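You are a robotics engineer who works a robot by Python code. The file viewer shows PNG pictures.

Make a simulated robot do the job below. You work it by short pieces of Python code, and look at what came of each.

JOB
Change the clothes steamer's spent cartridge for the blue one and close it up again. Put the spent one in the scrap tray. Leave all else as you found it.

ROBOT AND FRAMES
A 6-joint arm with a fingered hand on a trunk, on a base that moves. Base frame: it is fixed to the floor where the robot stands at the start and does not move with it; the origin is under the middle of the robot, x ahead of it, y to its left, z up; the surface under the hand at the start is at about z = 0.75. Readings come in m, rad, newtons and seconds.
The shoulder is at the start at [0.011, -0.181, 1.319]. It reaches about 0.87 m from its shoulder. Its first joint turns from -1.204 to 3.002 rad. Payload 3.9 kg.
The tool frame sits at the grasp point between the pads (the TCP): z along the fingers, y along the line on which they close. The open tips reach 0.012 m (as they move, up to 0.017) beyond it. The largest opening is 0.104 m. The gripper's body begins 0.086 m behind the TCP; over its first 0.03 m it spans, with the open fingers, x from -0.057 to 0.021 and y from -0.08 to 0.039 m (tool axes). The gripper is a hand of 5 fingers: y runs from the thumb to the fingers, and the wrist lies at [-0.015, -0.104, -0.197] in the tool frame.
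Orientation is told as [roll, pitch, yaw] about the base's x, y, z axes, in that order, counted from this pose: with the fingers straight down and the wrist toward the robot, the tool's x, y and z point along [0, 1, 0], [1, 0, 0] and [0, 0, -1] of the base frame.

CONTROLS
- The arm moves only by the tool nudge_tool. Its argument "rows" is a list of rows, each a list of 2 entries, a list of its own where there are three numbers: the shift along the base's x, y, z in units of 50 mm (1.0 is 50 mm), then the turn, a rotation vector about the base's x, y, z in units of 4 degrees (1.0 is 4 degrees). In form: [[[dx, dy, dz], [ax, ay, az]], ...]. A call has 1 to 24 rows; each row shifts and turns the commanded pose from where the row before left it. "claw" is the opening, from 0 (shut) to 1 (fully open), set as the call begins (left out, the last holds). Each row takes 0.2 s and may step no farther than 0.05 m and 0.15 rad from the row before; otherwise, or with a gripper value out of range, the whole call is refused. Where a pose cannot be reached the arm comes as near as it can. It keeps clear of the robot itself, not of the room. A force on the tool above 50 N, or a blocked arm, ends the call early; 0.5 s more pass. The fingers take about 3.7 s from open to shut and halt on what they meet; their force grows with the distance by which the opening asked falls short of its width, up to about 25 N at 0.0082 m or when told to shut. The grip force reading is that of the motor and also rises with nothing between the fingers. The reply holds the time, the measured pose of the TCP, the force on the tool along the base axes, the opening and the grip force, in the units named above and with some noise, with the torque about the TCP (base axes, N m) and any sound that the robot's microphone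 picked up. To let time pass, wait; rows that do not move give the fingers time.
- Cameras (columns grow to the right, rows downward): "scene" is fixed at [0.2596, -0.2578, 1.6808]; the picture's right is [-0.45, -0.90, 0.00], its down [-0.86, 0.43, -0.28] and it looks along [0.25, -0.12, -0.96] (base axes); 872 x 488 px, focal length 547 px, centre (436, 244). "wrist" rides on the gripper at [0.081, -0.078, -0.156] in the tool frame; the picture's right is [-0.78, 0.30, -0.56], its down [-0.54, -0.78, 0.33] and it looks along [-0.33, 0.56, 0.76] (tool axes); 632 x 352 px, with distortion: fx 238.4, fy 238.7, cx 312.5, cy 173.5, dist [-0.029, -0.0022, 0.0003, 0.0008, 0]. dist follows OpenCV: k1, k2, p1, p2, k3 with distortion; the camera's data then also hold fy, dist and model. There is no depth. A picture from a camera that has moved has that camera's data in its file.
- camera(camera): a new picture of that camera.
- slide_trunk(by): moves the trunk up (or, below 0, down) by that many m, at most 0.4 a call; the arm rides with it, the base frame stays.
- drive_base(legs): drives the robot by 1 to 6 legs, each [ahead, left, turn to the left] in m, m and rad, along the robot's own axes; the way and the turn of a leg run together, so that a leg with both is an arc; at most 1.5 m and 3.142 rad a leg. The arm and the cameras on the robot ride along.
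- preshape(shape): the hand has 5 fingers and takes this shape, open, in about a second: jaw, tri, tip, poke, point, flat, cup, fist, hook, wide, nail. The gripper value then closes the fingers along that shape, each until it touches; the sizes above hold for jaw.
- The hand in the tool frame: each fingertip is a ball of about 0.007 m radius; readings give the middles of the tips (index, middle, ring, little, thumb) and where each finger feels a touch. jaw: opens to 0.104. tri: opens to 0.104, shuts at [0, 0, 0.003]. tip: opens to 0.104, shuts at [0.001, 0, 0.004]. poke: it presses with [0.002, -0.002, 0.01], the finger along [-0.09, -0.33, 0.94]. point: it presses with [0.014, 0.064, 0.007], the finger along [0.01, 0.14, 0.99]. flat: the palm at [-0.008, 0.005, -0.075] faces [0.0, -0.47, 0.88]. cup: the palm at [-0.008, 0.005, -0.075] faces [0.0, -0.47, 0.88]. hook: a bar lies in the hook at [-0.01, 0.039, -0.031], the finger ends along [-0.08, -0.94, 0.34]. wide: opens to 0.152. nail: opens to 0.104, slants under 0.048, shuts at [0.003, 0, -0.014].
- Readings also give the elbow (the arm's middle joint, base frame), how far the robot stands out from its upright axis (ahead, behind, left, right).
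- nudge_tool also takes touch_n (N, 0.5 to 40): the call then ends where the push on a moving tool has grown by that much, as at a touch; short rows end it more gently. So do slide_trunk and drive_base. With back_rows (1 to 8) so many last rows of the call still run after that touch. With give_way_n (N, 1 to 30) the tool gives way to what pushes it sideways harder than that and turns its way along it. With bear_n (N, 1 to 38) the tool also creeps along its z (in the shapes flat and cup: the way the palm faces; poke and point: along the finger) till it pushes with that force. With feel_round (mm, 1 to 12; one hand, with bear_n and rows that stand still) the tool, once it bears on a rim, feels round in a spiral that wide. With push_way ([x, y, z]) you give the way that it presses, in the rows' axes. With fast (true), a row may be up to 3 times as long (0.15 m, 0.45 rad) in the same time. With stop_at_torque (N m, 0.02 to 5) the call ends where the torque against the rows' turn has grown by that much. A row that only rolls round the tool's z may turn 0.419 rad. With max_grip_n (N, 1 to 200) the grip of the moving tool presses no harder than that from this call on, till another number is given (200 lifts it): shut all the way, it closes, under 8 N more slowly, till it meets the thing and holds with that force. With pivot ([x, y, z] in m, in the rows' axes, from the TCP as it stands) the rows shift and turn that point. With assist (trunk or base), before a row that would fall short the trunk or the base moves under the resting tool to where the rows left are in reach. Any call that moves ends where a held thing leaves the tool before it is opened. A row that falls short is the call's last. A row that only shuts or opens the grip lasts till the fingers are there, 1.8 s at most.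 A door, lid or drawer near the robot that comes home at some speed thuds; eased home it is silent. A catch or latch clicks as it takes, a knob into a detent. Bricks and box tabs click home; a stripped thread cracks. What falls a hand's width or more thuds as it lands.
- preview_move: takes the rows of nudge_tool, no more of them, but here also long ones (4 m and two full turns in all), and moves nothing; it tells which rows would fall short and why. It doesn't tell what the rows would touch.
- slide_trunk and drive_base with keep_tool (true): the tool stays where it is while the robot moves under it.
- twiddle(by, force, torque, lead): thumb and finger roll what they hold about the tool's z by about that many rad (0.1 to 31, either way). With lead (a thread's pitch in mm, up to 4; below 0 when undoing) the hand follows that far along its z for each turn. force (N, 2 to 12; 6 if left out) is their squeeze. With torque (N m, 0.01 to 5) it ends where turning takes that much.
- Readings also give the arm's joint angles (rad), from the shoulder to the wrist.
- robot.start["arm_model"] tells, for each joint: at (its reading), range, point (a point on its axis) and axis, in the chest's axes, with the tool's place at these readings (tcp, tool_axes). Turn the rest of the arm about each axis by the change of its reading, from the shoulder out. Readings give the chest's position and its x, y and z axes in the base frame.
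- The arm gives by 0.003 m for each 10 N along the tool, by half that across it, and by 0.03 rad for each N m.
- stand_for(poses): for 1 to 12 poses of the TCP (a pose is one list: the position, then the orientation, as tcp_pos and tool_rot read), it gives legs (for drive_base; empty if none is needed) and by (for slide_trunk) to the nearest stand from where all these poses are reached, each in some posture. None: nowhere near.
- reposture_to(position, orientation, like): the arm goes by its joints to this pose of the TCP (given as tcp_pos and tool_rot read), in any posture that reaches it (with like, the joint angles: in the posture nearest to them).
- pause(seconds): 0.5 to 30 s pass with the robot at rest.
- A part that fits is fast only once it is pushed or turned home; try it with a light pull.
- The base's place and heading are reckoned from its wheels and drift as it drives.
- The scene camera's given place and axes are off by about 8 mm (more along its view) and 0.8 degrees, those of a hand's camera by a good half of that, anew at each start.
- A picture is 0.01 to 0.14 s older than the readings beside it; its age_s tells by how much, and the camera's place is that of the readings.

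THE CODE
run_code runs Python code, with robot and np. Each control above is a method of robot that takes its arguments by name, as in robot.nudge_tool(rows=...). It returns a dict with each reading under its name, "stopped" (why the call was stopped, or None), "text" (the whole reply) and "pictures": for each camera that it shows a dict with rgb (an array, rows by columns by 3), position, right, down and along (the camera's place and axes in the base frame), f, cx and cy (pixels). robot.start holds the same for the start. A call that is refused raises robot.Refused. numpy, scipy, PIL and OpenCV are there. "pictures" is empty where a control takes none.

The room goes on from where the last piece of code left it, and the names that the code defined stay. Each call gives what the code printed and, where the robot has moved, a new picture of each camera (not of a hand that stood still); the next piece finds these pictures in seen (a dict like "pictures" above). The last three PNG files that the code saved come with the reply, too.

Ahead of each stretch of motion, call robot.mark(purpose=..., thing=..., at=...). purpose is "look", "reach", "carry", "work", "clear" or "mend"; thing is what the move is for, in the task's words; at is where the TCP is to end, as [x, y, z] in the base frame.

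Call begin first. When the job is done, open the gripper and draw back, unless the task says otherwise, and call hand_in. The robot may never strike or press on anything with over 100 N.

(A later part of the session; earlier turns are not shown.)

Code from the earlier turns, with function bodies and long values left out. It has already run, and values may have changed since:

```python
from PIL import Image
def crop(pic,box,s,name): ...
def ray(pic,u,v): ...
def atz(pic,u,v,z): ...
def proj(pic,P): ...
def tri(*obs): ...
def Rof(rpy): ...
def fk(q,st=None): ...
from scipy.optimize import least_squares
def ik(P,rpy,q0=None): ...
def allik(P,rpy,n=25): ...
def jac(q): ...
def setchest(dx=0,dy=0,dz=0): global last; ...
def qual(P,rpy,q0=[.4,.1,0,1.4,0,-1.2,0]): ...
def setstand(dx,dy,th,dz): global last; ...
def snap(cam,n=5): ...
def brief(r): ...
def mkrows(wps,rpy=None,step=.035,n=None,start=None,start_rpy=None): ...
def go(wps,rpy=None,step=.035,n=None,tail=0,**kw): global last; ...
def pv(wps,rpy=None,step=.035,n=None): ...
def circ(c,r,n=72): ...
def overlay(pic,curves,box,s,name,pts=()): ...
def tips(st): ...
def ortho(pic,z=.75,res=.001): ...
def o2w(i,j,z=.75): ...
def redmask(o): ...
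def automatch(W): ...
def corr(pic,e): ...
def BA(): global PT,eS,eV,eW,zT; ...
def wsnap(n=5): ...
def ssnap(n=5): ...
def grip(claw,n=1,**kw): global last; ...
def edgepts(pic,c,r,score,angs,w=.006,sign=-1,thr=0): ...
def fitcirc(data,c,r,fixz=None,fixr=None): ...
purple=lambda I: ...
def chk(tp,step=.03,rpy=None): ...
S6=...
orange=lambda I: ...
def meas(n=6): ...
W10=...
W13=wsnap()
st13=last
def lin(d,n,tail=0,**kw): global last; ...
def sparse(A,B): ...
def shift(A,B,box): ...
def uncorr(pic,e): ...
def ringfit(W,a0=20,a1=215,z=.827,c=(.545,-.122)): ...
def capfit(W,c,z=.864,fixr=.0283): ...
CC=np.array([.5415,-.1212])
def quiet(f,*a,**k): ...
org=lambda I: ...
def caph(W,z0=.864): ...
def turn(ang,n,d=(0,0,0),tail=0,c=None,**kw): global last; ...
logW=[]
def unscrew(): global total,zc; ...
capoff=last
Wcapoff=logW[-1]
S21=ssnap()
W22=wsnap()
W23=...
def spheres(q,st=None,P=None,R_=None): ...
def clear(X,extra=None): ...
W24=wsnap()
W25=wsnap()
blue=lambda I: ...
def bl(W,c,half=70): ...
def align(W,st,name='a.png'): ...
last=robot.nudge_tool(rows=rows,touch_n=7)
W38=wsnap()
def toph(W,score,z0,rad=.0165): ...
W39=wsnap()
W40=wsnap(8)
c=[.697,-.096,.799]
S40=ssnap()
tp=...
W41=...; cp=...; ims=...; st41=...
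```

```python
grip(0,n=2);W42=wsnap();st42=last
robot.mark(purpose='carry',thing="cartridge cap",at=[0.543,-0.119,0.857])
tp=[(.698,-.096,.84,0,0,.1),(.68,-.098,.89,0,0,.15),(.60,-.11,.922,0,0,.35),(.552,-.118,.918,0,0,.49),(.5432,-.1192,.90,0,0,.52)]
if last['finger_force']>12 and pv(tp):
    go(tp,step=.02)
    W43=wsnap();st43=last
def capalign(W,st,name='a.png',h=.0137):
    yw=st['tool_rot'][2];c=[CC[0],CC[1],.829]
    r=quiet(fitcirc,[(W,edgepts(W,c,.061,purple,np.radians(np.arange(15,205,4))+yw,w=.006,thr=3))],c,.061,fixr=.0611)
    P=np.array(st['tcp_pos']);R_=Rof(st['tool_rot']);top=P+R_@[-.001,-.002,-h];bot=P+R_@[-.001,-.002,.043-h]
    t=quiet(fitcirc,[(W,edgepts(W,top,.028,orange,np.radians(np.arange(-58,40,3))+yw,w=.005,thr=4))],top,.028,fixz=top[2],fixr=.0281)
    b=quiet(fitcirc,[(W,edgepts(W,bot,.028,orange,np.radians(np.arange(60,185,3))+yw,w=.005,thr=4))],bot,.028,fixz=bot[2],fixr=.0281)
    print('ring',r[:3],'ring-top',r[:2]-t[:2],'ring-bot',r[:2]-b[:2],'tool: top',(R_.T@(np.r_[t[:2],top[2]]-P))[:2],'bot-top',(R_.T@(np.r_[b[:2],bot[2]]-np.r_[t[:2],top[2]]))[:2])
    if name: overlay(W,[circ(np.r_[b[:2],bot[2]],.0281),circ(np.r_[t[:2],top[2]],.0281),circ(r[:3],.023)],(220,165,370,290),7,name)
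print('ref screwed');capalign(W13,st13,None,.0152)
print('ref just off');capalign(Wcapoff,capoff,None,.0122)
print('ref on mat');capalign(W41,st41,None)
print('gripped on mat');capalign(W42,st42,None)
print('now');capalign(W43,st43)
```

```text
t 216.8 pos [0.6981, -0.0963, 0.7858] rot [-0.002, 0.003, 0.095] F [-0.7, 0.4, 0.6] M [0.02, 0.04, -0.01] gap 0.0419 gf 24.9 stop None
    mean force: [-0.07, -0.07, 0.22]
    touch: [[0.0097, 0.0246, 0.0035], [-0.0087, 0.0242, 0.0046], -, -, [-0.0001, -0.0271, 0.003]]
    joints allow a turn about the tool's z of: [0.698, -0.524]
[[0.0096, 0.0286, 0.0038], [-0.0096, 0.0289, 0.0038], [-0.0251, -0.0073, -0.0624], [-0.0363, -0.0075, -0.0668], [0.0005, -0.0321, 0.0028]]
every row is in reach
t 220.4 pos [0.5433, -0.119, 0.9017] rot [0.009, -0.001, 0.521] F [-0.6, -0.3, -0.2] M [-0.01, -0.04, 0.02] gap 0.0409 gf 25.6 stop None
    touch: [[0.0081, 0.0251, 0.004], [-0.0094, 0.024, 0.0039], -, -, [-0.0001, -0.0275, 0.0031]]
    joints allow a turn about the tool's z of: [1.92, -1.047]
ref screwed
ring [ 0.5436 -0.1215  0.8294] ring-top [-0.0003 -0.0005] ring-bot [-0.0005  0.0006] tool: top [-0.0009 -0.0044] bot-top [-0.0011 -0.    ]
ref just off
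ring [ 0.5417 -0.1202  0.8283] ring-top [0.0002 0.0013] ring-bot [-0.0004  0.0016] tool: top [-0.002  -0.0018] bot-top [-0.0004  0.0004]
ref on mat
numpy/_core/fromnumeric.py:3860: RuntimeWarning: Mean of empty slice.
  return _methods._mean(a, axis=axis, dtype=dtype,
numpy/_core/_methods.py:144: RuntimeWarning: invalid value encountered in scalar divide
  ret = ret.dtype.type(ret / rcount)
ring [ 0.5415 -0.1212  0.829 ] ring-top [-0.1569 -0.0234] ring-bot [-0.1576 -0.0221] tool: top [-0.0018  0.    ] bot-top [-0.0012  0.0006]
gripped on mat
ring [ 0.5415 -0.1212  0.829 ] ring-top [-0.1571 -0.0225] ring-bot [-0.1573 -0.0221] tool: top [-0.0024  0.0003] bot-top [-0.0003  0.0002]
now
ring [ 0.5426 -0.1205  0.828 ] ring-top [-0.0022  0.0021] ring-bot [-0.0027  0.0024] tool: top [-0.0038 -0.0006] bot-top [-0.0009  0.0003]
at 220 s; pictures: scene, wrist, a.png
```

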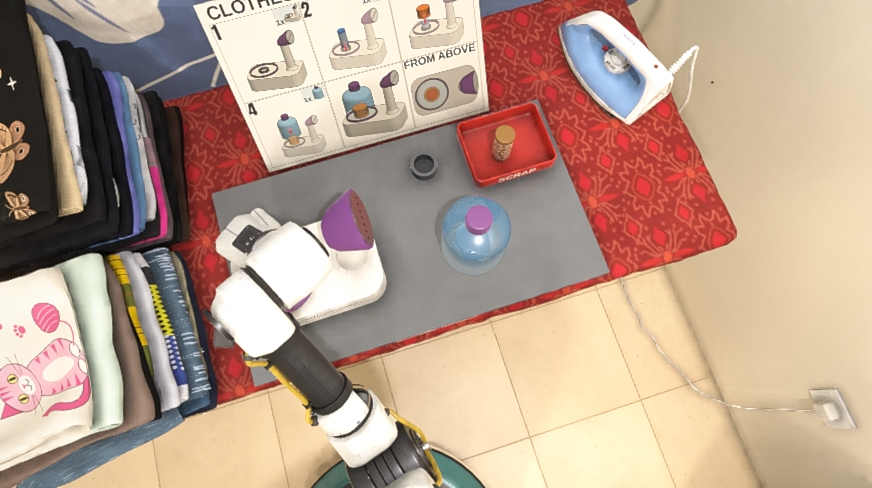

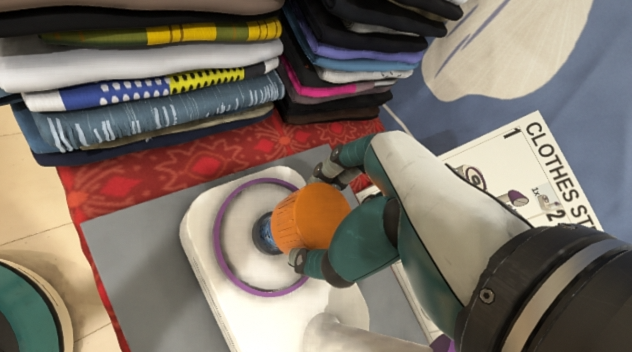

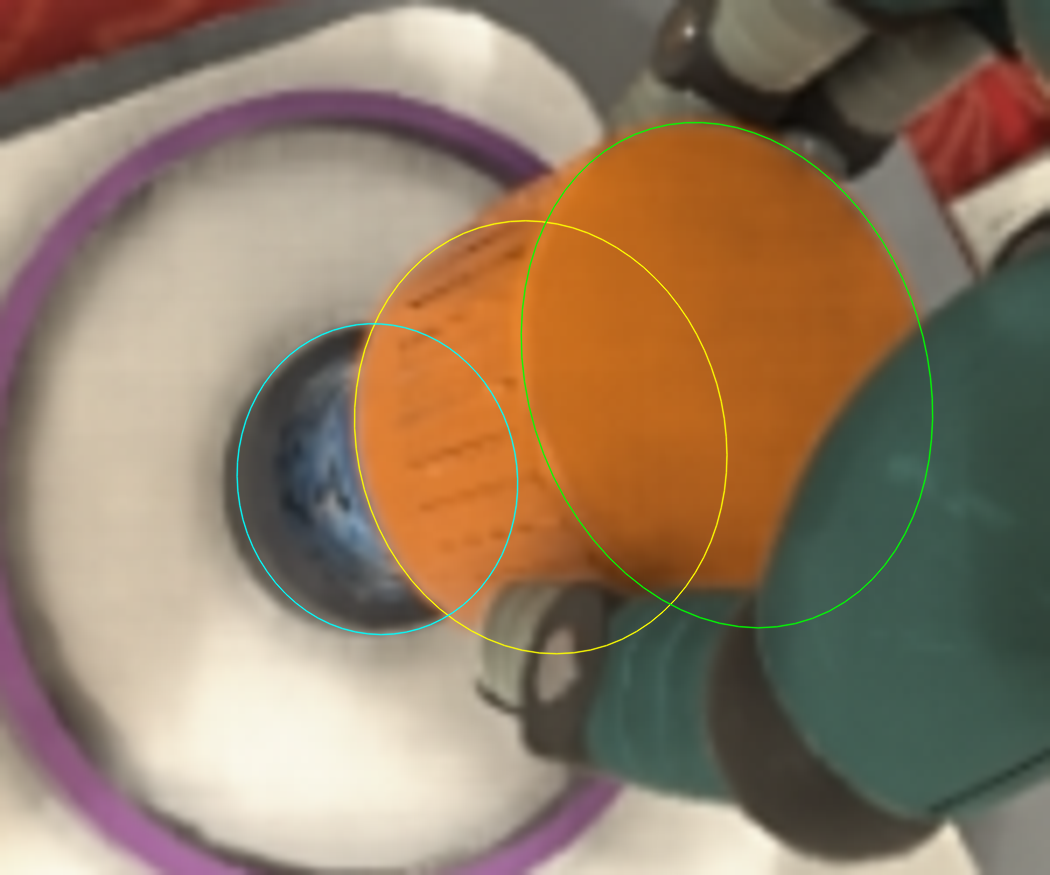

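```python
g=np.array(last['tcp_pos'])
go([g+[-.0017,.0014,-.012],g+[-.002,.0017,-.036]],[0.002,0,.52],n=6)
W44=wsnap();st44=last;capalign(W44,last)
```

```text
t 222.0 pos [0.5413, -0.1185, 0.8648] rot [0.003, -0.004, 0.52] F [0.6, -0.2, -0.2] M [-0.01, 0.01, -0.01] gap 0.0409 gf 25.2 stop None
    touch: [[0.0085, 0.0254, 0.0036], [-0.0084, 0.0245, 0.0038], -, -, [-0.0001, -0.027, 0.0034]]
    joints allow a turn about the tool's z of: [0.873, -1.222]
ring [ 0.5423 -0.1204  0.8287] ring-top [-0.0007 -0.0003] ring-bot [-0.0014  0.0001] tool: top [-0.0023  0.0007] bot-top [-0.0007  0.0002]
at 222 s; pictures: scene, wrist, a.png
```

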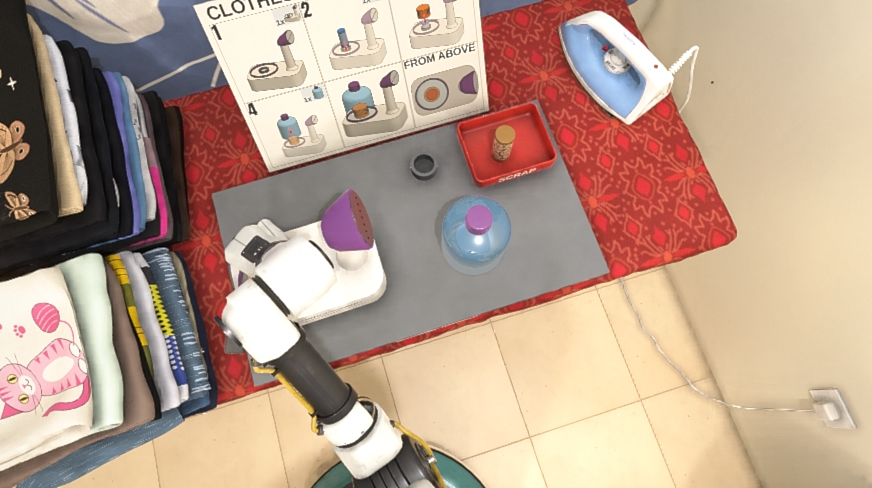

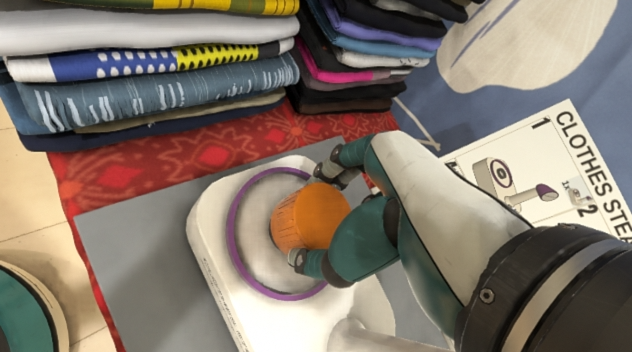

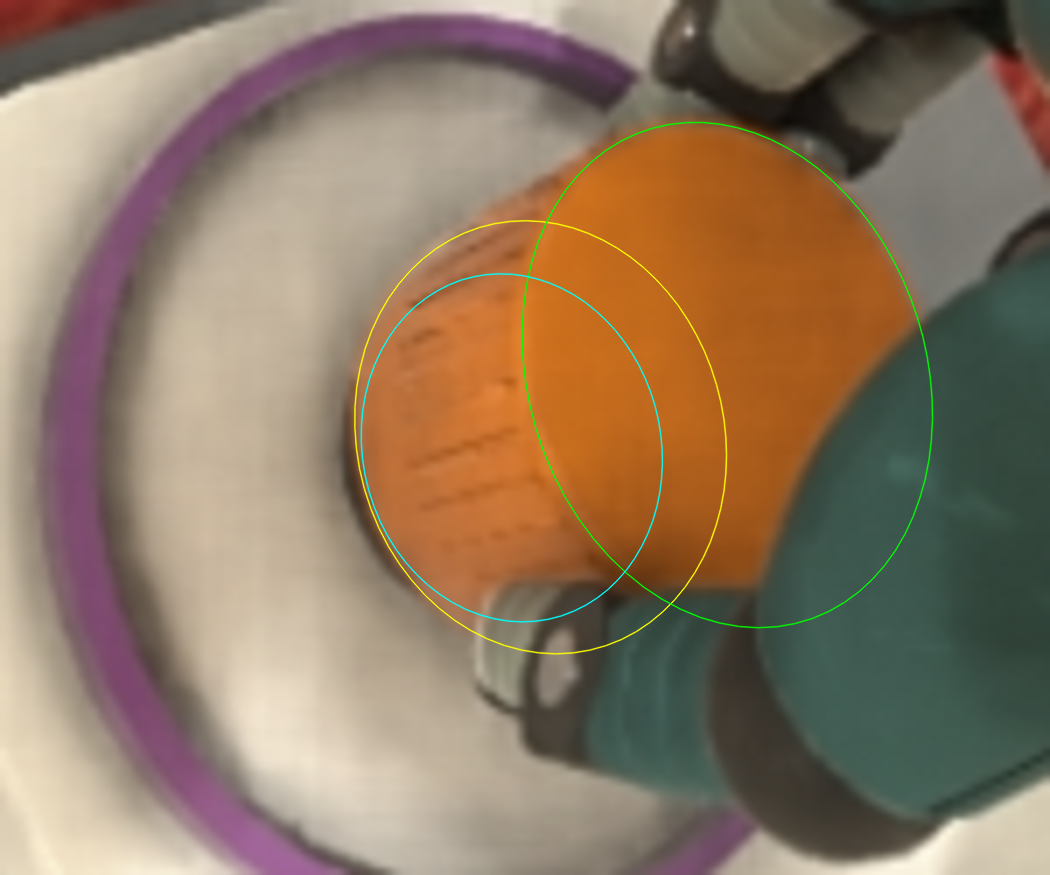

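```python
lin([-.0005,0,-.016],12,touch_n=3.5)
W45=wsnap();st45=last;capalign(W45,last);print(caph(W45,.869))
```

```text
t 224.1 pos [0.5424, -0.1175, 0.8589] rot [0.003, -0.004, 0.52] F [0.4, 0.1, -0.6] M [0.01, 0.0, 0.01] gap 0.0403 gf 24.9 stop stopped in row 8: the force on the tool changed by as much as was asked; the commanded pose now lies on the row's line, as far along as the tool got
    touch: [[0.0087, 0.0247, 0.0042], [-0.0078, 0.0255, 0.0042], -, -, [-0.0008, -0.0272, 0.003]]
    joints allow a turn about the tool's z of: [0.873, -1.222]
    stopped in row 8: the force on the tool changed by as much as was asked; the commanded pose now lies on the row's line, as far along as the tool got
ring [ 0.5416 -0.1214  0.8295] ring-top [-0.002  -0.0004] ring-bot [-0.0021  0.    ] tool: top [-0.0036 -0.0006] bot-top [-0.0006 -0.0003]
(array([ 0.5416, -0.1214,  0.8294]), np.float64(45.74))
at 224 s; pictures: scene, wrist, a.png
```

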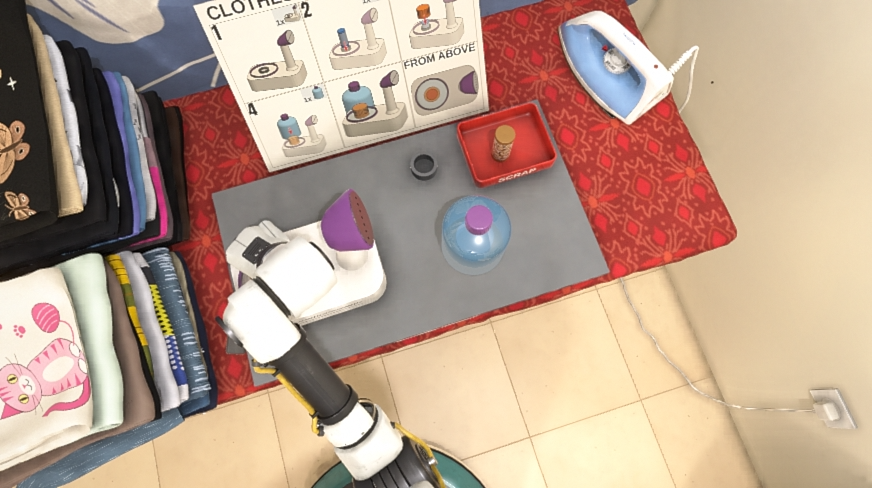

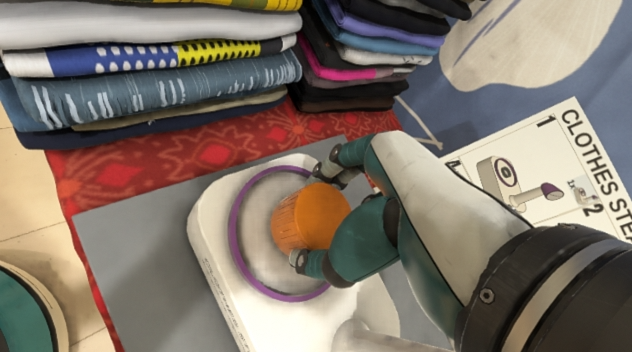

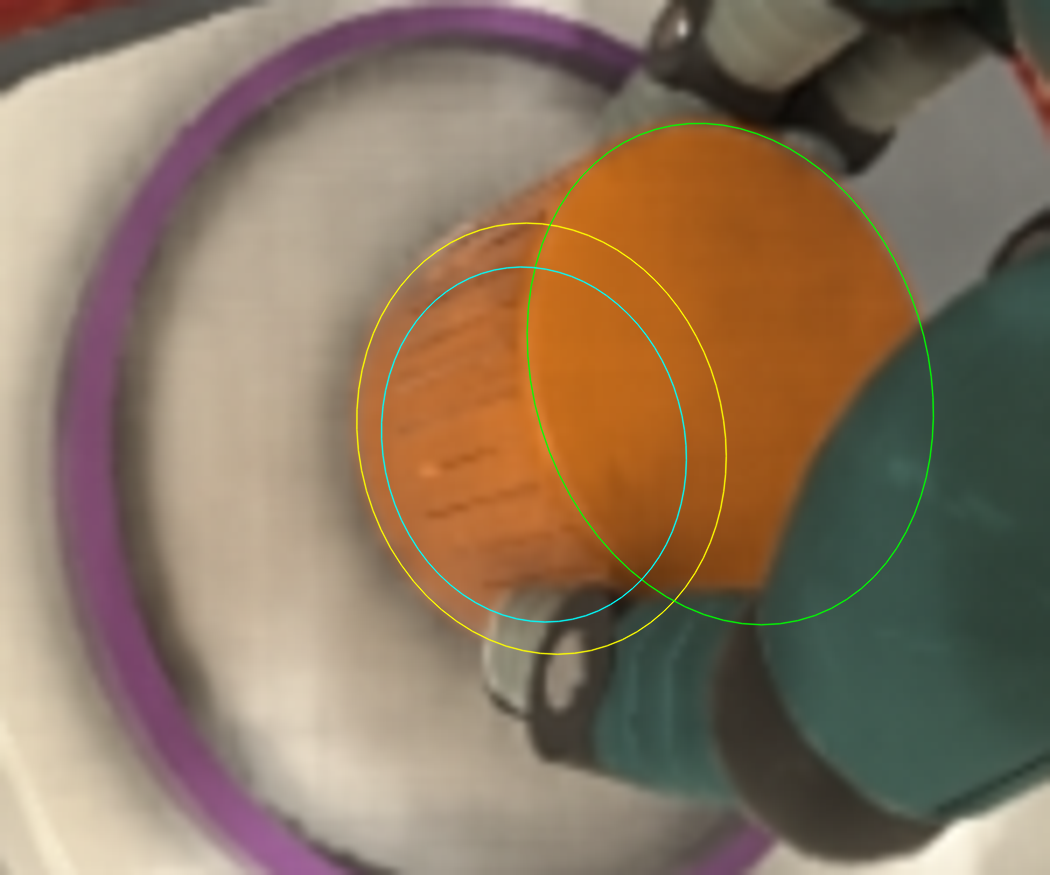

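```python
robot.mark(purpose='work',thing="cartridge cap",at=[0.541,-0.118,0.855])
lin([-.0015,-.0002,0],2,tail=6,bear_n=4)
W46=wsnap();st46=last;capalign(W46,last);print(caph(W46,.869))
```

```text
t 226.0 pos [0.5399, -0.1181, 0.8559] rot [0.003, -0.004, 0.521] F [2.5, -1.5, 4.2] M [-0.06, 0.01, 0.05] gap 0.0403 gf 24.4 stop None
    mean force: [1.84, -1.1, 2.66]
    touch: [[0.0088, 0.0246, 0.004], [-0.0076, 0.0249, 0.0047], -, -, [-0.0005, -0.0274, 0.0024]]
    joints allow a turn about the tool's z of: [0.873, -1.222]
ring [ 0.5425 -0.1197  0.8283] ring-top [ 0.0014 -0.0005] ring-bot [0.0001 0.    ] tool: top [-0.0015  0.0005] bot-top [-0.0012  0.0007]
(array([ 0.5425, -0.1197,  0.828 ]), np.float64(40.15))
at 226 s; pictures: scene, wrist, a.png
```

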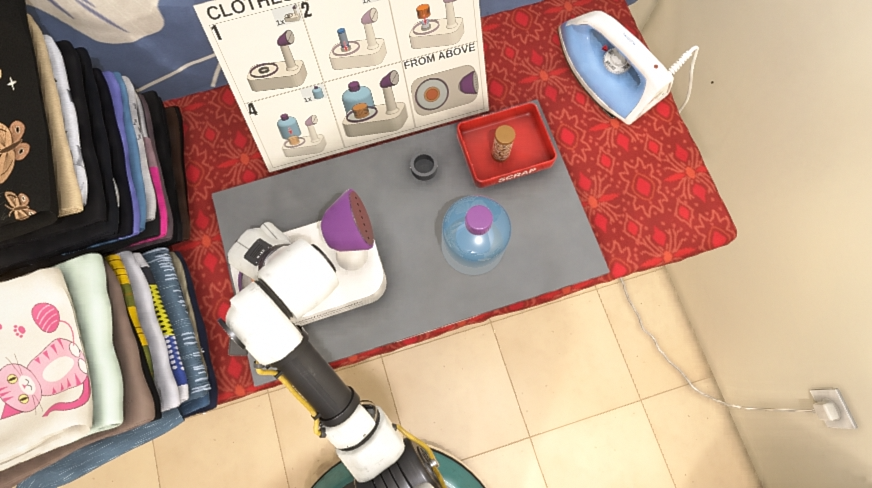

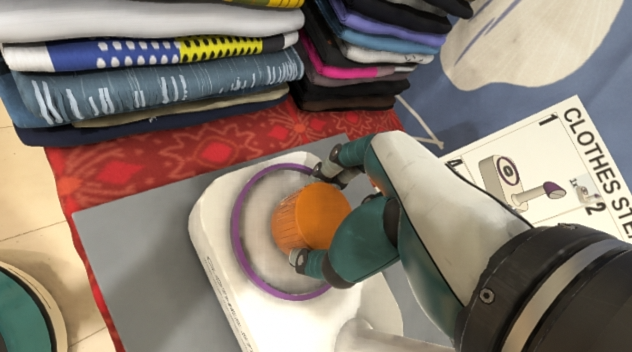

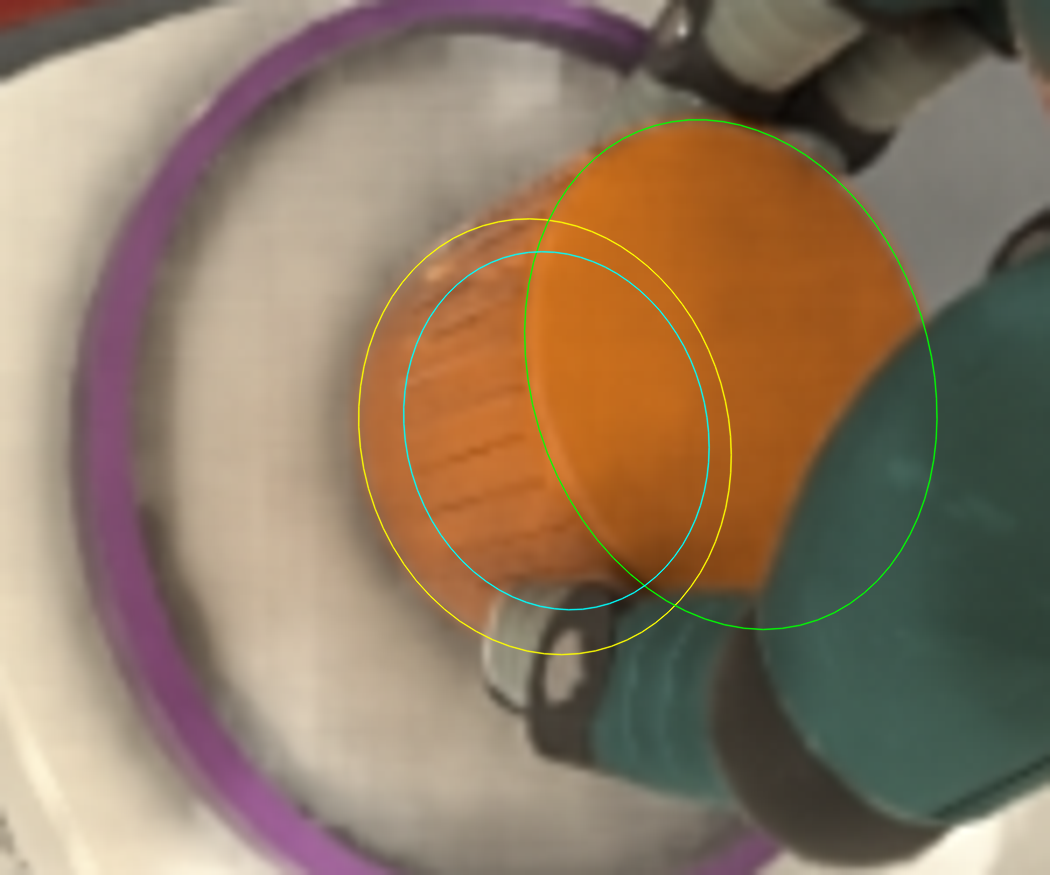

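```python
y0=last['tool_rot'][2]
turn(-.55-y0,13,d=(.001,-.0012,0),c=np.array(last['tcp_pos'][:2])+[.0001,-.0022],bear_n=4,stop_at_torque=.3)
tin=y0-last['tool_rot'][2]
W47=wsnap();st47=last;capalign(W47,last);print(tin,caph(W47,.869))
```

```text
t 229.1 pos [0.5425, -0.1196, 0.8552] rot [0.001, 0.0, -0.545] F [-2.1, -1.3, 3.4] M [-0.02, 0.03, 0.02] gap 0.0403 gf 24.6 stop None
    touch: [[0.0089, 0.0246, 0.0039], [-0.0077, 0.0237, 0.0036], -, -, [0.0, -0.0271, 0.0027]]
    joints allow a turn about the tool's z of: [0.0, -2.269]
ring [ 0.5409 -0.1216  0.8287] ring-top [-0.0002 -0.0009] ring-bot [-0.0002  0.    ] tool: top [-0.0017 -0.0007] bot-top [-0.0008  0.0006]
1.066 (array([ 0.5409, -0.1216,  0.8287]), np.float64(39.57))
at 229 s; pictures: scene, wrist, a.png
```

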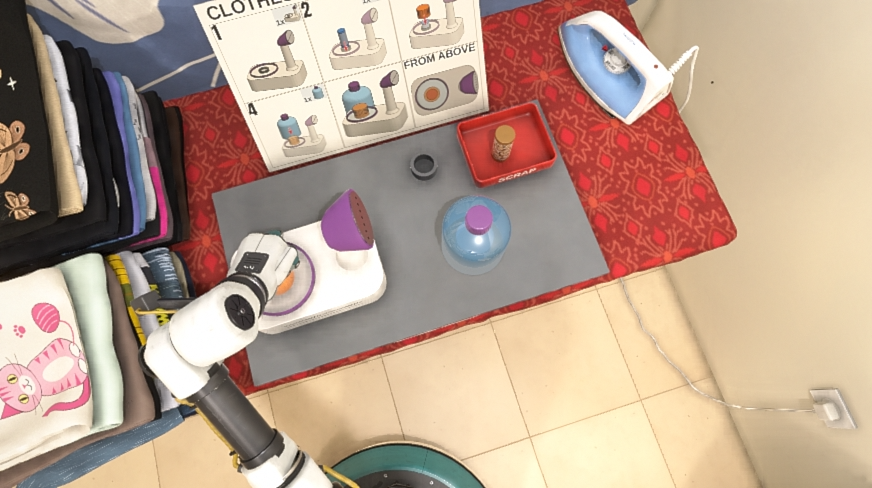

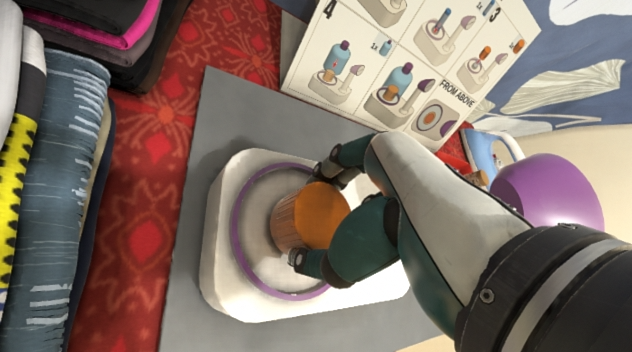

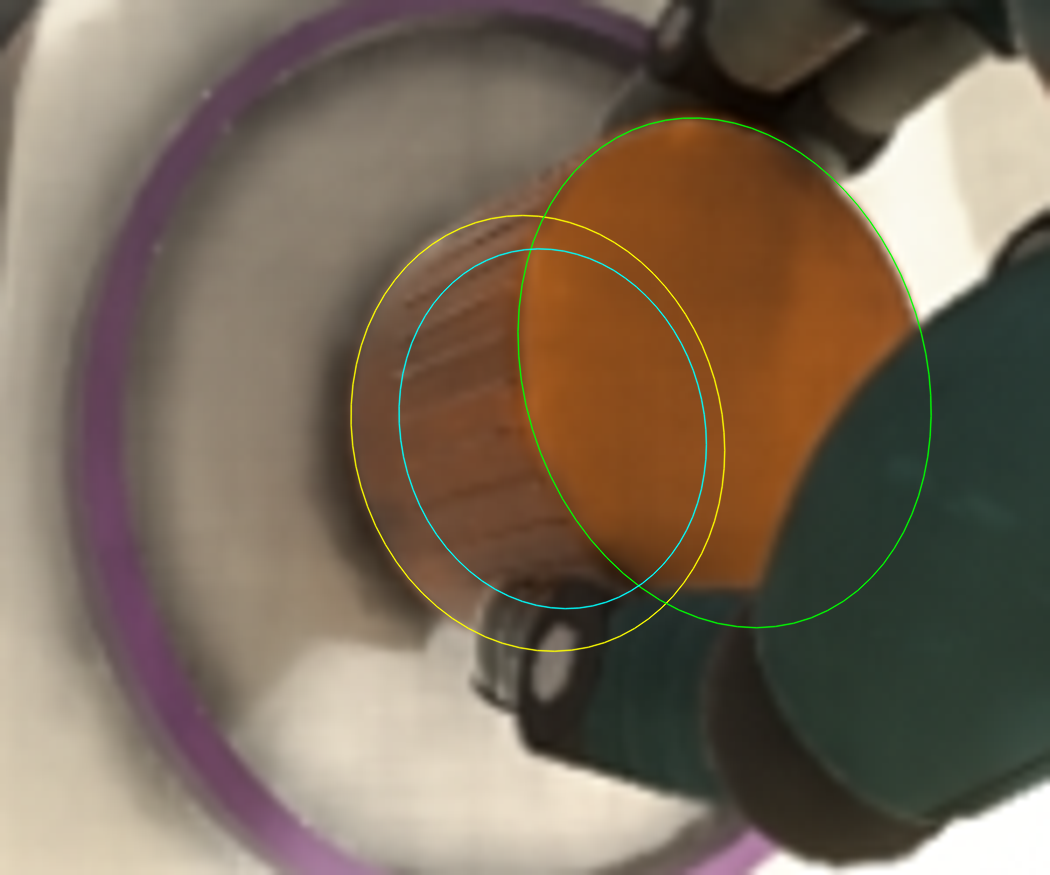

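```python
zc=.8555
def screw(tq=.3,n=11):
    global tin,zc
    quiet(grip,.72,n=1)
    if last['finger_gap']<.066: quiet(grip,.72,n=2)
    zc-=.0005
    quiet(go,[(.5428,-.1192,zc)],[0,0,.52],n=11)
    if last['stopped'] or 'out of reach' in last['text']: brief(last)
    quiet(grip,0,n=1);y0=last['tool_rot'][2];print('grip',last['tcp_pos'],last['tool_rot'],last['finger_force'],last['force'])
    if last['finger_force']<8: quiet(grip,0,n=2)
    turn(-.54-y0,n,d=(-.0008,-.001,0),c=np.array([.5415,-.1206]),bear_n=3,stop_at_torque=tq);tin+=y0-last['tool_rot'][2]
    W=wsnap(3);logW.append(W);hh=caph(W,.869-tin*.00045);print('in',round(tin,2),hh);return hh[1]
for i in range(3):
    hh=screw()
    if last['stopped'] or hh>40.3: break
print('steamer',shift(S6,ssnap(),(345,180,395,300)))
crop(logW[-1],(170,110,480,352),3,'a.png')
```

```text
grip [0.5433, -0.1191, 0.854] [-0.002, 0.001, 0.514] 25.0 [0.1, 1.4, -0.3]
t 238.8 pos [0.5429, -0.1215, 0.8523] rot [-0.002, -0.004, -0.536] F [2.8, 3.3, 2.3] M [0.02, -0.02, 0.02] gap 0.039 gf 25.1 stop None
    touch: [[0.0072, 0.0229, 0.0049], [-0.0086, 0.0226, 0.0045], -, -, [-0.0014, -0.0304, 0.0032]]
    joints allow a turn about the tool's z of: [0.0, -2.269]
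in 2.12 (array([ 0.5408, -0.1211,  0.8295]), np.float64(38.25))
grip [0.5434, -0.121, 0.8521] [-0.005, 0.002, 0.514] 25.1 [1.2, 0.2, -0.2]
t 249.0 pos [0.5407, -0.1229, 0.8532] rot [-0.001, 0.001, -0.534] F [1.9, -0.3, 1.7] M [0.01, 0.02, 0.05] gap 0.0402 gf 25.2 stop None
    touch: [[0.0094, 0.0241, 0.004], [-0.0063, 0.024, 0.0041], -, -, [0.0024, -0.0279, 0.0036]]
    joints allow a turn about the tool's z of: [0.0, -2.269]
in 3.16 (array([ 0.541, -0.122,  0.83 ]), np.float64(38.17))
grip [0.5419, -0.1196, 0.8558] [0.003, -0.002, 0.514] 24.9 [-0.2, 0.5, -0.1]
t 258.2 pos [0.5414, -0.1207, 0.8531] rot [0.003, -0.002, -0.533] F [2.6, 0.2, 2.4] M [0.02, 0.06, 0.05] gap 0.0406 gf 25.4 stop None
    touch: [[0.0088, 0.0248, 0.0047], [-0.0086, 0.0234, 0.0034], -, -, [0.0, -0.0262, 0.0036]]
    joints allow a turn about the tool's z of: [0.0, -2.269]
in 4.21 (array([ 0.5408, -0.1211,  0.8301]), np.float64(37.37))
steamer (0.993, array([0.6602, 0.1707], dtype=float32))
at 258 s; pictures: scene, wrist, a.png
```

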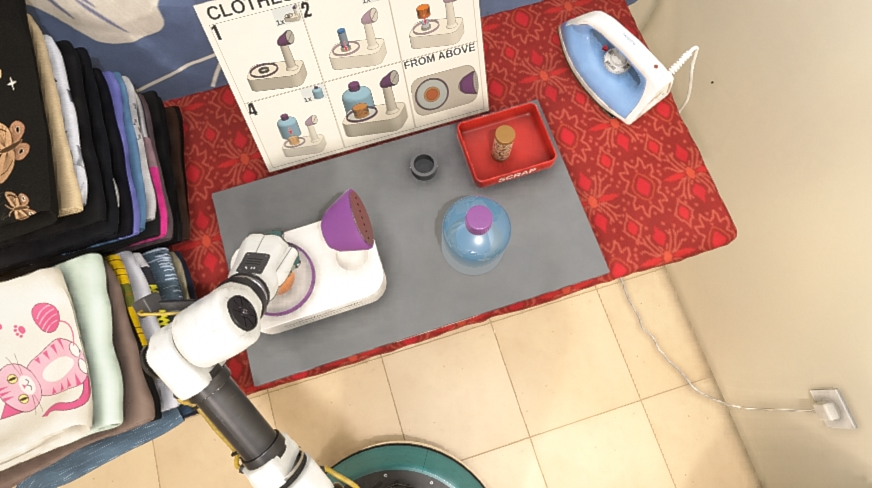

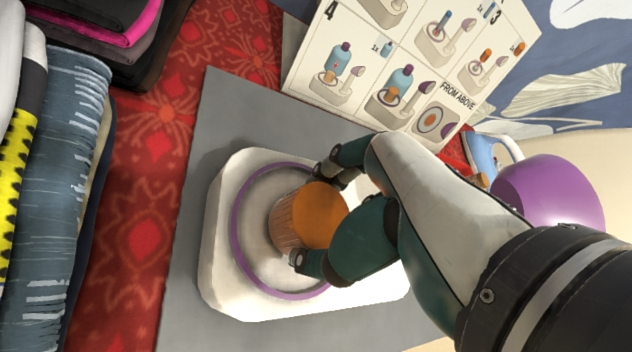

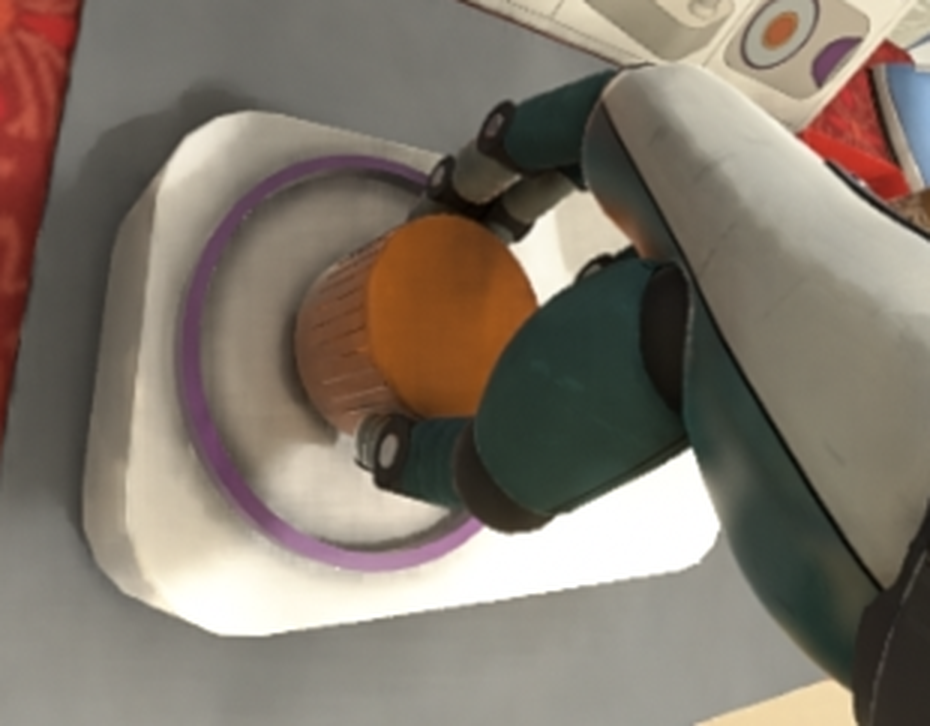

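```python
for i in range(7):
    hh=screw()
    if last['stopped'] or last['moment'][2]>.15: break
print('steamer',shift(S6,ssnap(),(345,180,395,300)))
crop(logW[-1],(170,110,480,352),3,'a.png')
```

```text
grip [0.5431, -0.1184, 0.8516] [-0.001, -0.001, 0.516] 19.4 [0.6, 1.1, 0.2]
t 267.5 pos [0.5445, -0.1207, 0.8522] rot [0.002, -0.005, -0.54] F [3.5, 1.2, 2.1] M [0.05, 0.05, 0.07] gap 0.0391 gf 25.0 stop None
    touch: [[0.0069, 0.0223, 0.004], [-0.0068, 0.0222, 0.0043], -, -, [0.0002, -0.0308, 0.0027]]
    joints allow a turn about the tool's z of: [0.0, -2.269]
in 5.27 (array([ 0.5409, -0.1214,  0.8311]), np.float64(37.04))
grip [0.5404, -0.1211, 0.85] [-0.002, 0.0, 0.519] 25.1 [1.7, -0.1, 1.1]
t 277.1 pos [0.54, -0.1206, 0.8493] rot [-0.002, 0.001, -0.542] F [1.0, -0.1, 3.0] M [0.04, 0.0, 0.06] gap 0.0412 gf 24.7 stop None
    touch: [[0.0084, 0.0253, 0.0041], [-0.0075, 0.027, 0.0042], -, -, [0.0002, -0.0262, 0.0029]]
    joints allow a turn about the tool's z of: [0.0, -2.269]
in 6.33 (array([ 0.5408, -0.1217,  0.8279]), np.float64(36.78))
grip [0.5435, -0.1192, 0.8508] [-0.001, 0.004, 0.519] 25.3 [0.2, 0.5, -0.3]
t 285.8 pos [0.5422, -0.1215, 0.8502] rot [0.004, -0.003, -0.537] F [4.4, 2.5, 3.7] M [0.01, 0.05, 0.06] gap 0.04 gf 25.1 stop None
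    touch: [[0.009, 0.0238, 0.0037], [-0.0085, 0.0229, 0.0042], -, -, [-0.0001, -0.0273, 0.003]]
    joints allow a turn about the tool's z of: [0.0, -2.269]
in 7.38 (array([ 0.5406, -0.1213,  0.83  ]), np.float64(36.54))
grip [0.5421, -0.119, 0.8497] [0.003, 0.0, 0.513] 25.2 [0.7, 1.1, 0.3]
t 295.8 pos [0.5437, -0.1219, 0.8487] rot [0.001, -0.002, -0.535] F [2.6, 1.1, 3.4] M [0.04, 0.04, 0.0] gap 0.0398 gf 25.2 stop None
    touch: [[0.0077, 0.0229, 0.0041], [-0.0079, 0.0224, 0.0035], -, -, [0.0007, -0.0294, 0.0023]]
    joints allow a turn about the tool's z of: [1.047, -2.269]
in 8.43 (array([ 0.5409, -0.1212,  0.8291]), np.float64(35.4))
grip [0.5412, -0.1209, 0.8504] [-0.006, 0.004, 0.522] 25.0 [0.4, -0.9, -0.3]
t 304.8 pos [0.5409, -0.1215, 0.8507] rot [0.001, 0.002, -0.538] F [0.5, -1.8, 3.3] M [0.04, 0.05, 0.04] gap 0.0409 gf 25.0 stop None
    touch: [[0.0078, 0.0235, 0.0034], [-0.0065, 0.0249, 0.0039], -, -, [-0.0004, -0.0286, 0.0024]]
    joints allow a turn about the tool's z of: [0.0, -2.269]
in 9.49 (array([ 0.5409, -0.1224,  0.8304]), np.float64(35.1))
grip [0.5418, -0.1175, 0.85] [-0.001, 0.0, 0.517] 25.0 [-0.9, 2.2, 0.2]
t 314.2 pos [0.544, -0.1192, 0.8483] rot [-0.002, 0.0, -0.537] F [0.8, 3.6, 3.5] M [0.01, 0.05, 0.03] gap 0.0407 gf 24.5 stop None
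    touch: [[0.0058, 0.024, 0.0041], [-0.009, 0.0229, 0.0043], -, -, [0.0003, -0.0283, 0.0023]]
    joints allow a turn about the tool's z of: [0.0, -2.269]
in 10.55 (array([ 0.5407, -0.1223,  0.83  ]), np.float64(34.85))
grip [0.5444, -0.119, 0.8484] [-0.002, 0.0, 0.519] 24.9 [1.0, 1.6, -1.3]
t 324.2 pos [0.5425, -0.1241, 0.8484] rot [0.001, 0.002, -0.548] F [-0.5, 4.3, 3.3] M [0.01, 0.03, 0.07] gap 0.0395 gf 24.7 stop None
    touch: [[0.0067, 0.0218, 0.0033], [-0.0073, 0.0215, 0.0044], -, -, [0.0, -0.0321, 0.0028]]
    joints allow a turn about the tool's z of: [1.047, -2.269]
in 11.61 (array([ 0.5409, -0.122 ,  0.8295]), np.float64(34.29))
steamer (0.992, array([0.7065, 0.1549], dtype=float32))
at 324 s; pictures: scene, wrist, a.png
```

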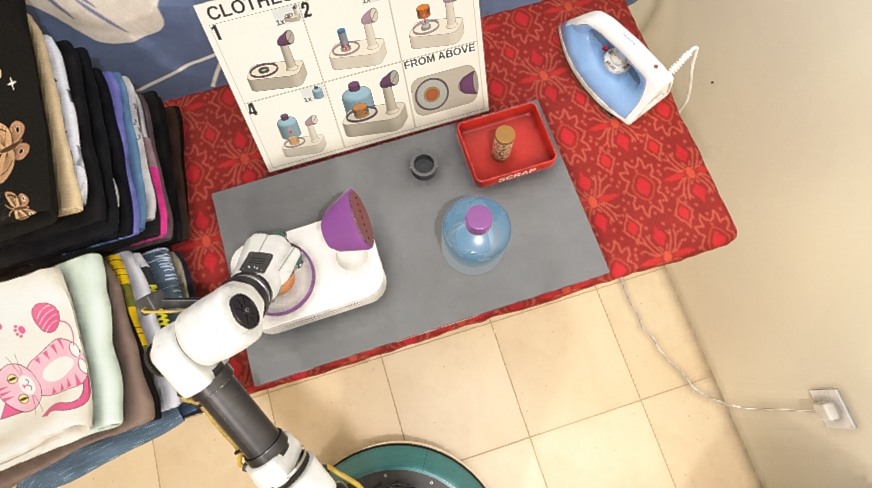

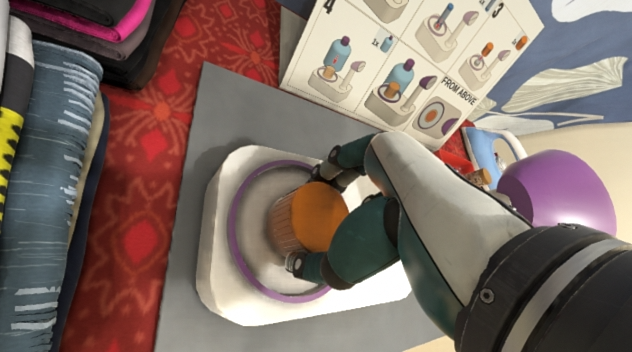

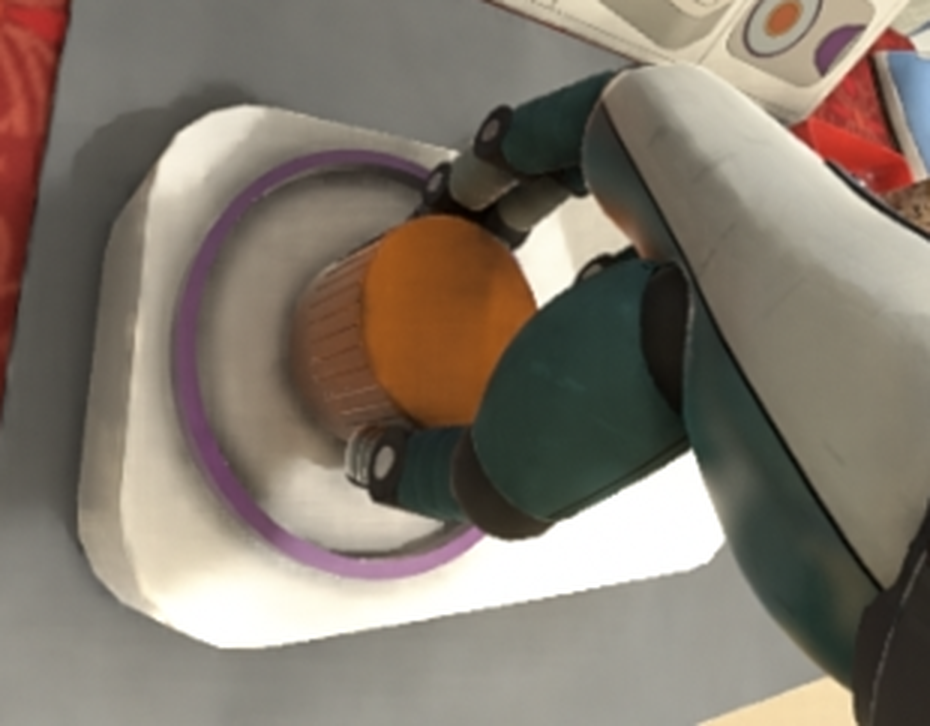

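```python
zc=.8495
for i in range(2):
    hh=screw(tq=.4,n=20)
    if last['stopped'] or last['moment'][2]>.3: break
print('steamer',shift(S6,ssnap(),(345,180,395,300)))
crop(logW[-1],(170,110,480,352),3,'a.png')
```

```text
grip [0.5423, -0.1206, 0.8468] [-0.001, -0.004, 0.52] 24.8 [0.5, -0.3, 0.9]
t 337.7 pos [0.542, -0.1219, 0.8474] rot [-0.003, 0.0, -0.475] F [0.0, -0.5, 0.0] M [-0.02, -0.04, 0.36] gap 0.0399 gf 24.7 stop stopped in row 20: the torque grew by the amount asked; the commanded pose is now the measured one
    touch: [[0.0077, 0.0225, 0.0037], [-0.0064, 0.0236, 0.0035], -, -, [0.0008, -0.029, 0.0028]]
    joints allow a turn about the tool's z of: [0.0, -2.269]
    stopped in row 20: the torque grew by the amount asked; the commanded pose is now the measured one
in 12.61 (array([ 0.5404, -0.1206,  0.8295]), np.float64(33.61))
steamer (0.992, array([0.7171, 0.1334], dtype=float32))
at 338 s; pictures: scene, wrist, a.png
```

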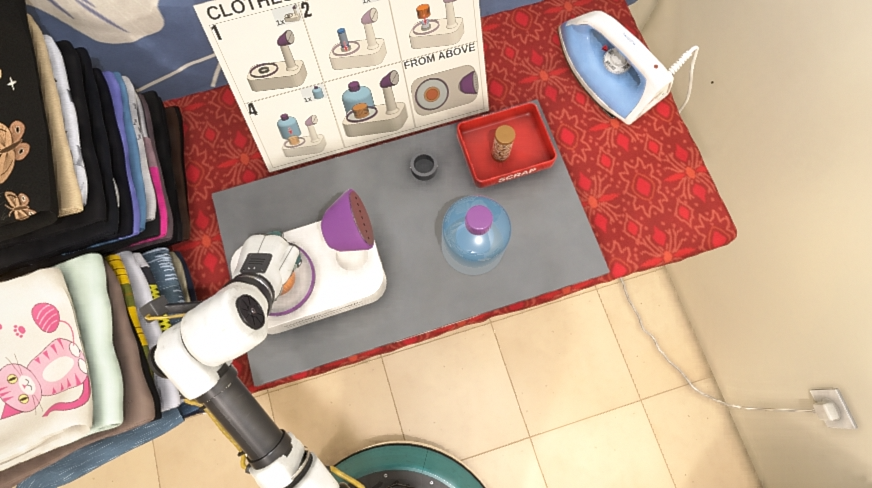

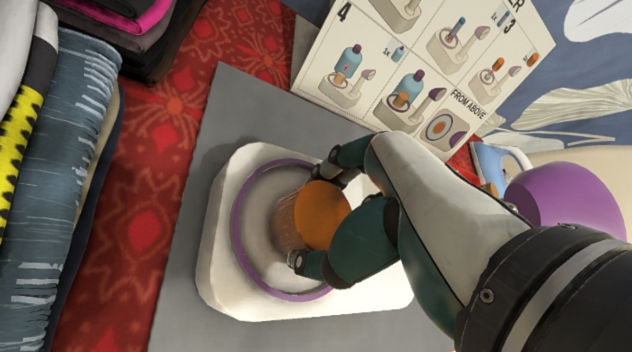

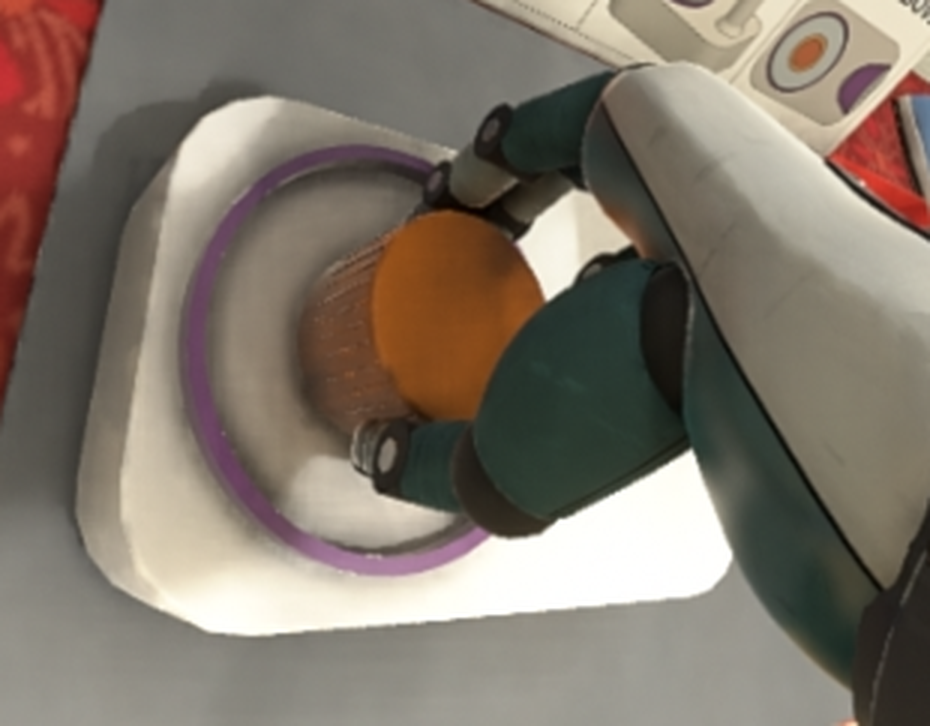

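```python
turn(-.07,7,c=np.array([.541,-.121]),stop_at_torque=.18)
W48=wsnap();S48=ssnap();print(caph(W48,.863),'steamer',shift(S6,S48,(345,180,395,300)))
crop(W48,(170,110,480,352),3,'a.png')
```

```text
t 339.2 pos [0.5423, -0.1214, 0.8475] rot [-0.003, 0.0, -0.492] F [-1.1, -0.3, 0.2] M [-0.01, -0.05, 0.54] gap 0.0386 gf 24.8 stop stopped in row 5: the torque grew by the amount asked; the commanded pose is now the measured one
    touch: [[0.0077, 0.0239, 0.0041], [-0.0064, 0.0243, 0.0039], -, -, [-0.0003, -0.0294, 0.0032]]
    joints allow a turn about the tool's z of: [0.0, -2.269]
    stopped in row 5: the torque grew by the amount asked; the commanded pose is now the measured one
(array([ 0.5408, -0.122 ,  0.8298]), np.float64(33.82)) steamer (0.992, array([0.7055, 0.1456], dtype=float32))
at 339 s; pictures: scene, wrist, a.png
```

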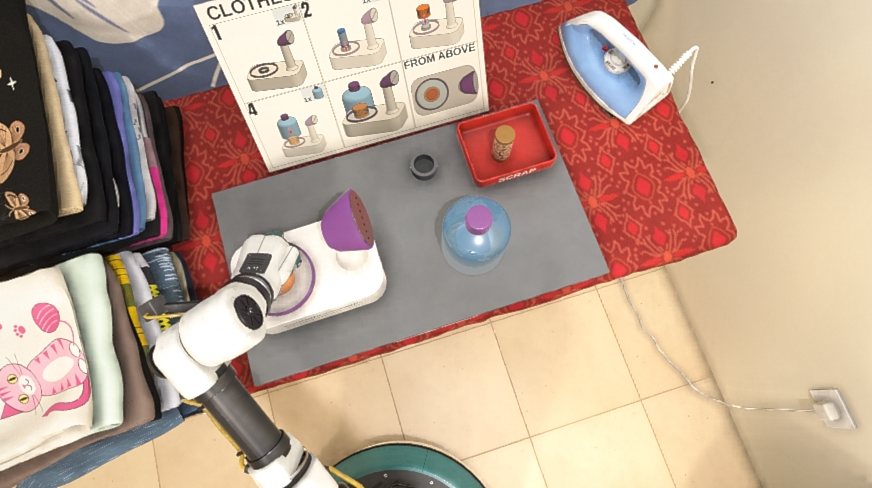

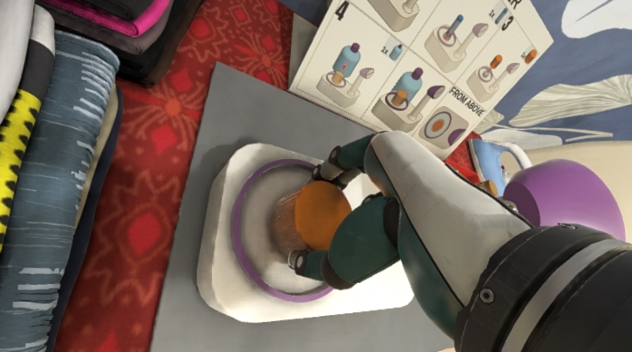

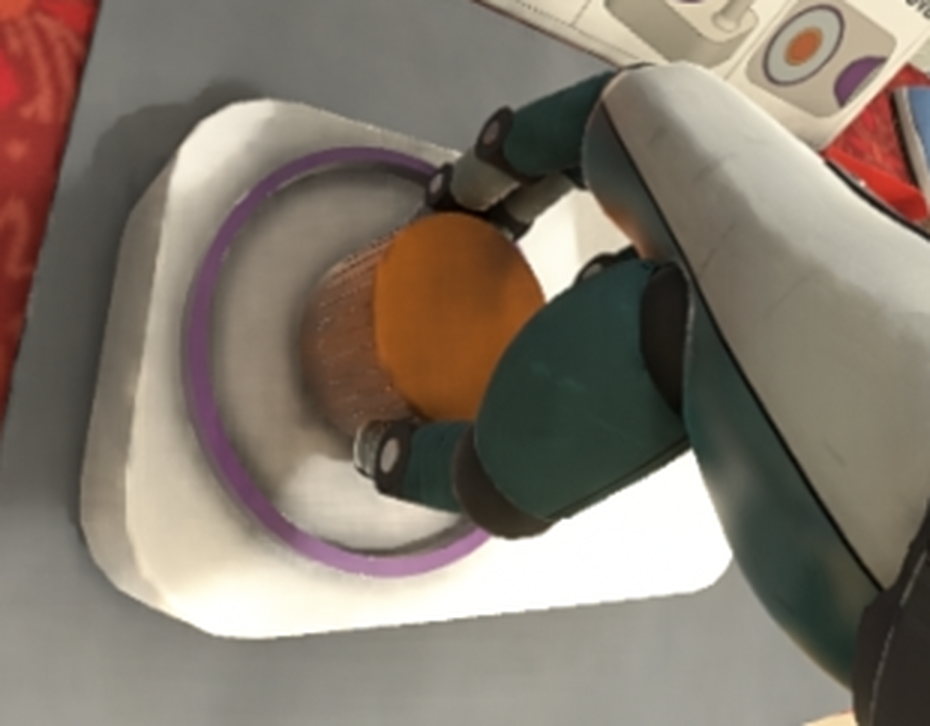

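```python
robot.mark(purpose='clear',thing="cartridge cap",at=[0.546,-0.125,0.905])
grip(.72,n=1)
if last['finger_gap']>.066:
    go([(.543,-.122,.875,0,0,-.35),(.547,-.127,.905,0,0,.05)],n=6)
    W49=wsnap();print(caph(W49,.863),'orig',caph(W10,.863))
    robot.mark(purpose='reach',thing="clothes steamer's tank",at=[0.472,-0.439,0.892])
    last=robot.slide_trunk(by=.13);brief(last)
    tp=[(.549,-.19,1.047,0,0,.05),(.553,-.30,1.048,0,0,.03),(.53,-.40,1.005,0,0,0),(.485,-.433,.945,0,0,0),(.473,-.4387,.925,0,0,0)]
    X=chk(tp);clear(X)
```

```text
t 340.7 pos [0.5423, -0.1216, 0.8478] rot [-0.003, 0.0, -0.509] F [-0.7, -0.4, -1.1] M [-0.02, -0.04, 0.01] gap 0.0752 gf 0.0 stop None
    mean force: [0.16, -0.14, -0.08]
    joints allow a turn about the tool's z of: [0.0, -2.269]
[[0.0094, 0.0454, 0.004], [-0.0077, 0.0442, 0.0037], [-0.0255, -0.0073, -0.0545], [-0.0362, -0.0079, -0.0619], [-0.0006, -0.0453, 0.0034]]
Traceback (most recent call last):
  File "code69", line 4, in <module>
    go([(.543,-.122,.875,0,0,-.35),(.547,-.127,.905,0,0,.05)],n=6)
    ~~^^^^^^^^^^^^^^^^^^^^^^^^^^^^^^^^^^^^^^^^^^^^^^^^^^^^^^^^^^^^
  File "code16", line 27, in go
    last=robot.nudge_tool(rows=rows,**kw);brief(last);return last
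Refused: row 5 steps farther than a row can; nothing moved
at 341 s; pictures: scene, wrist
```

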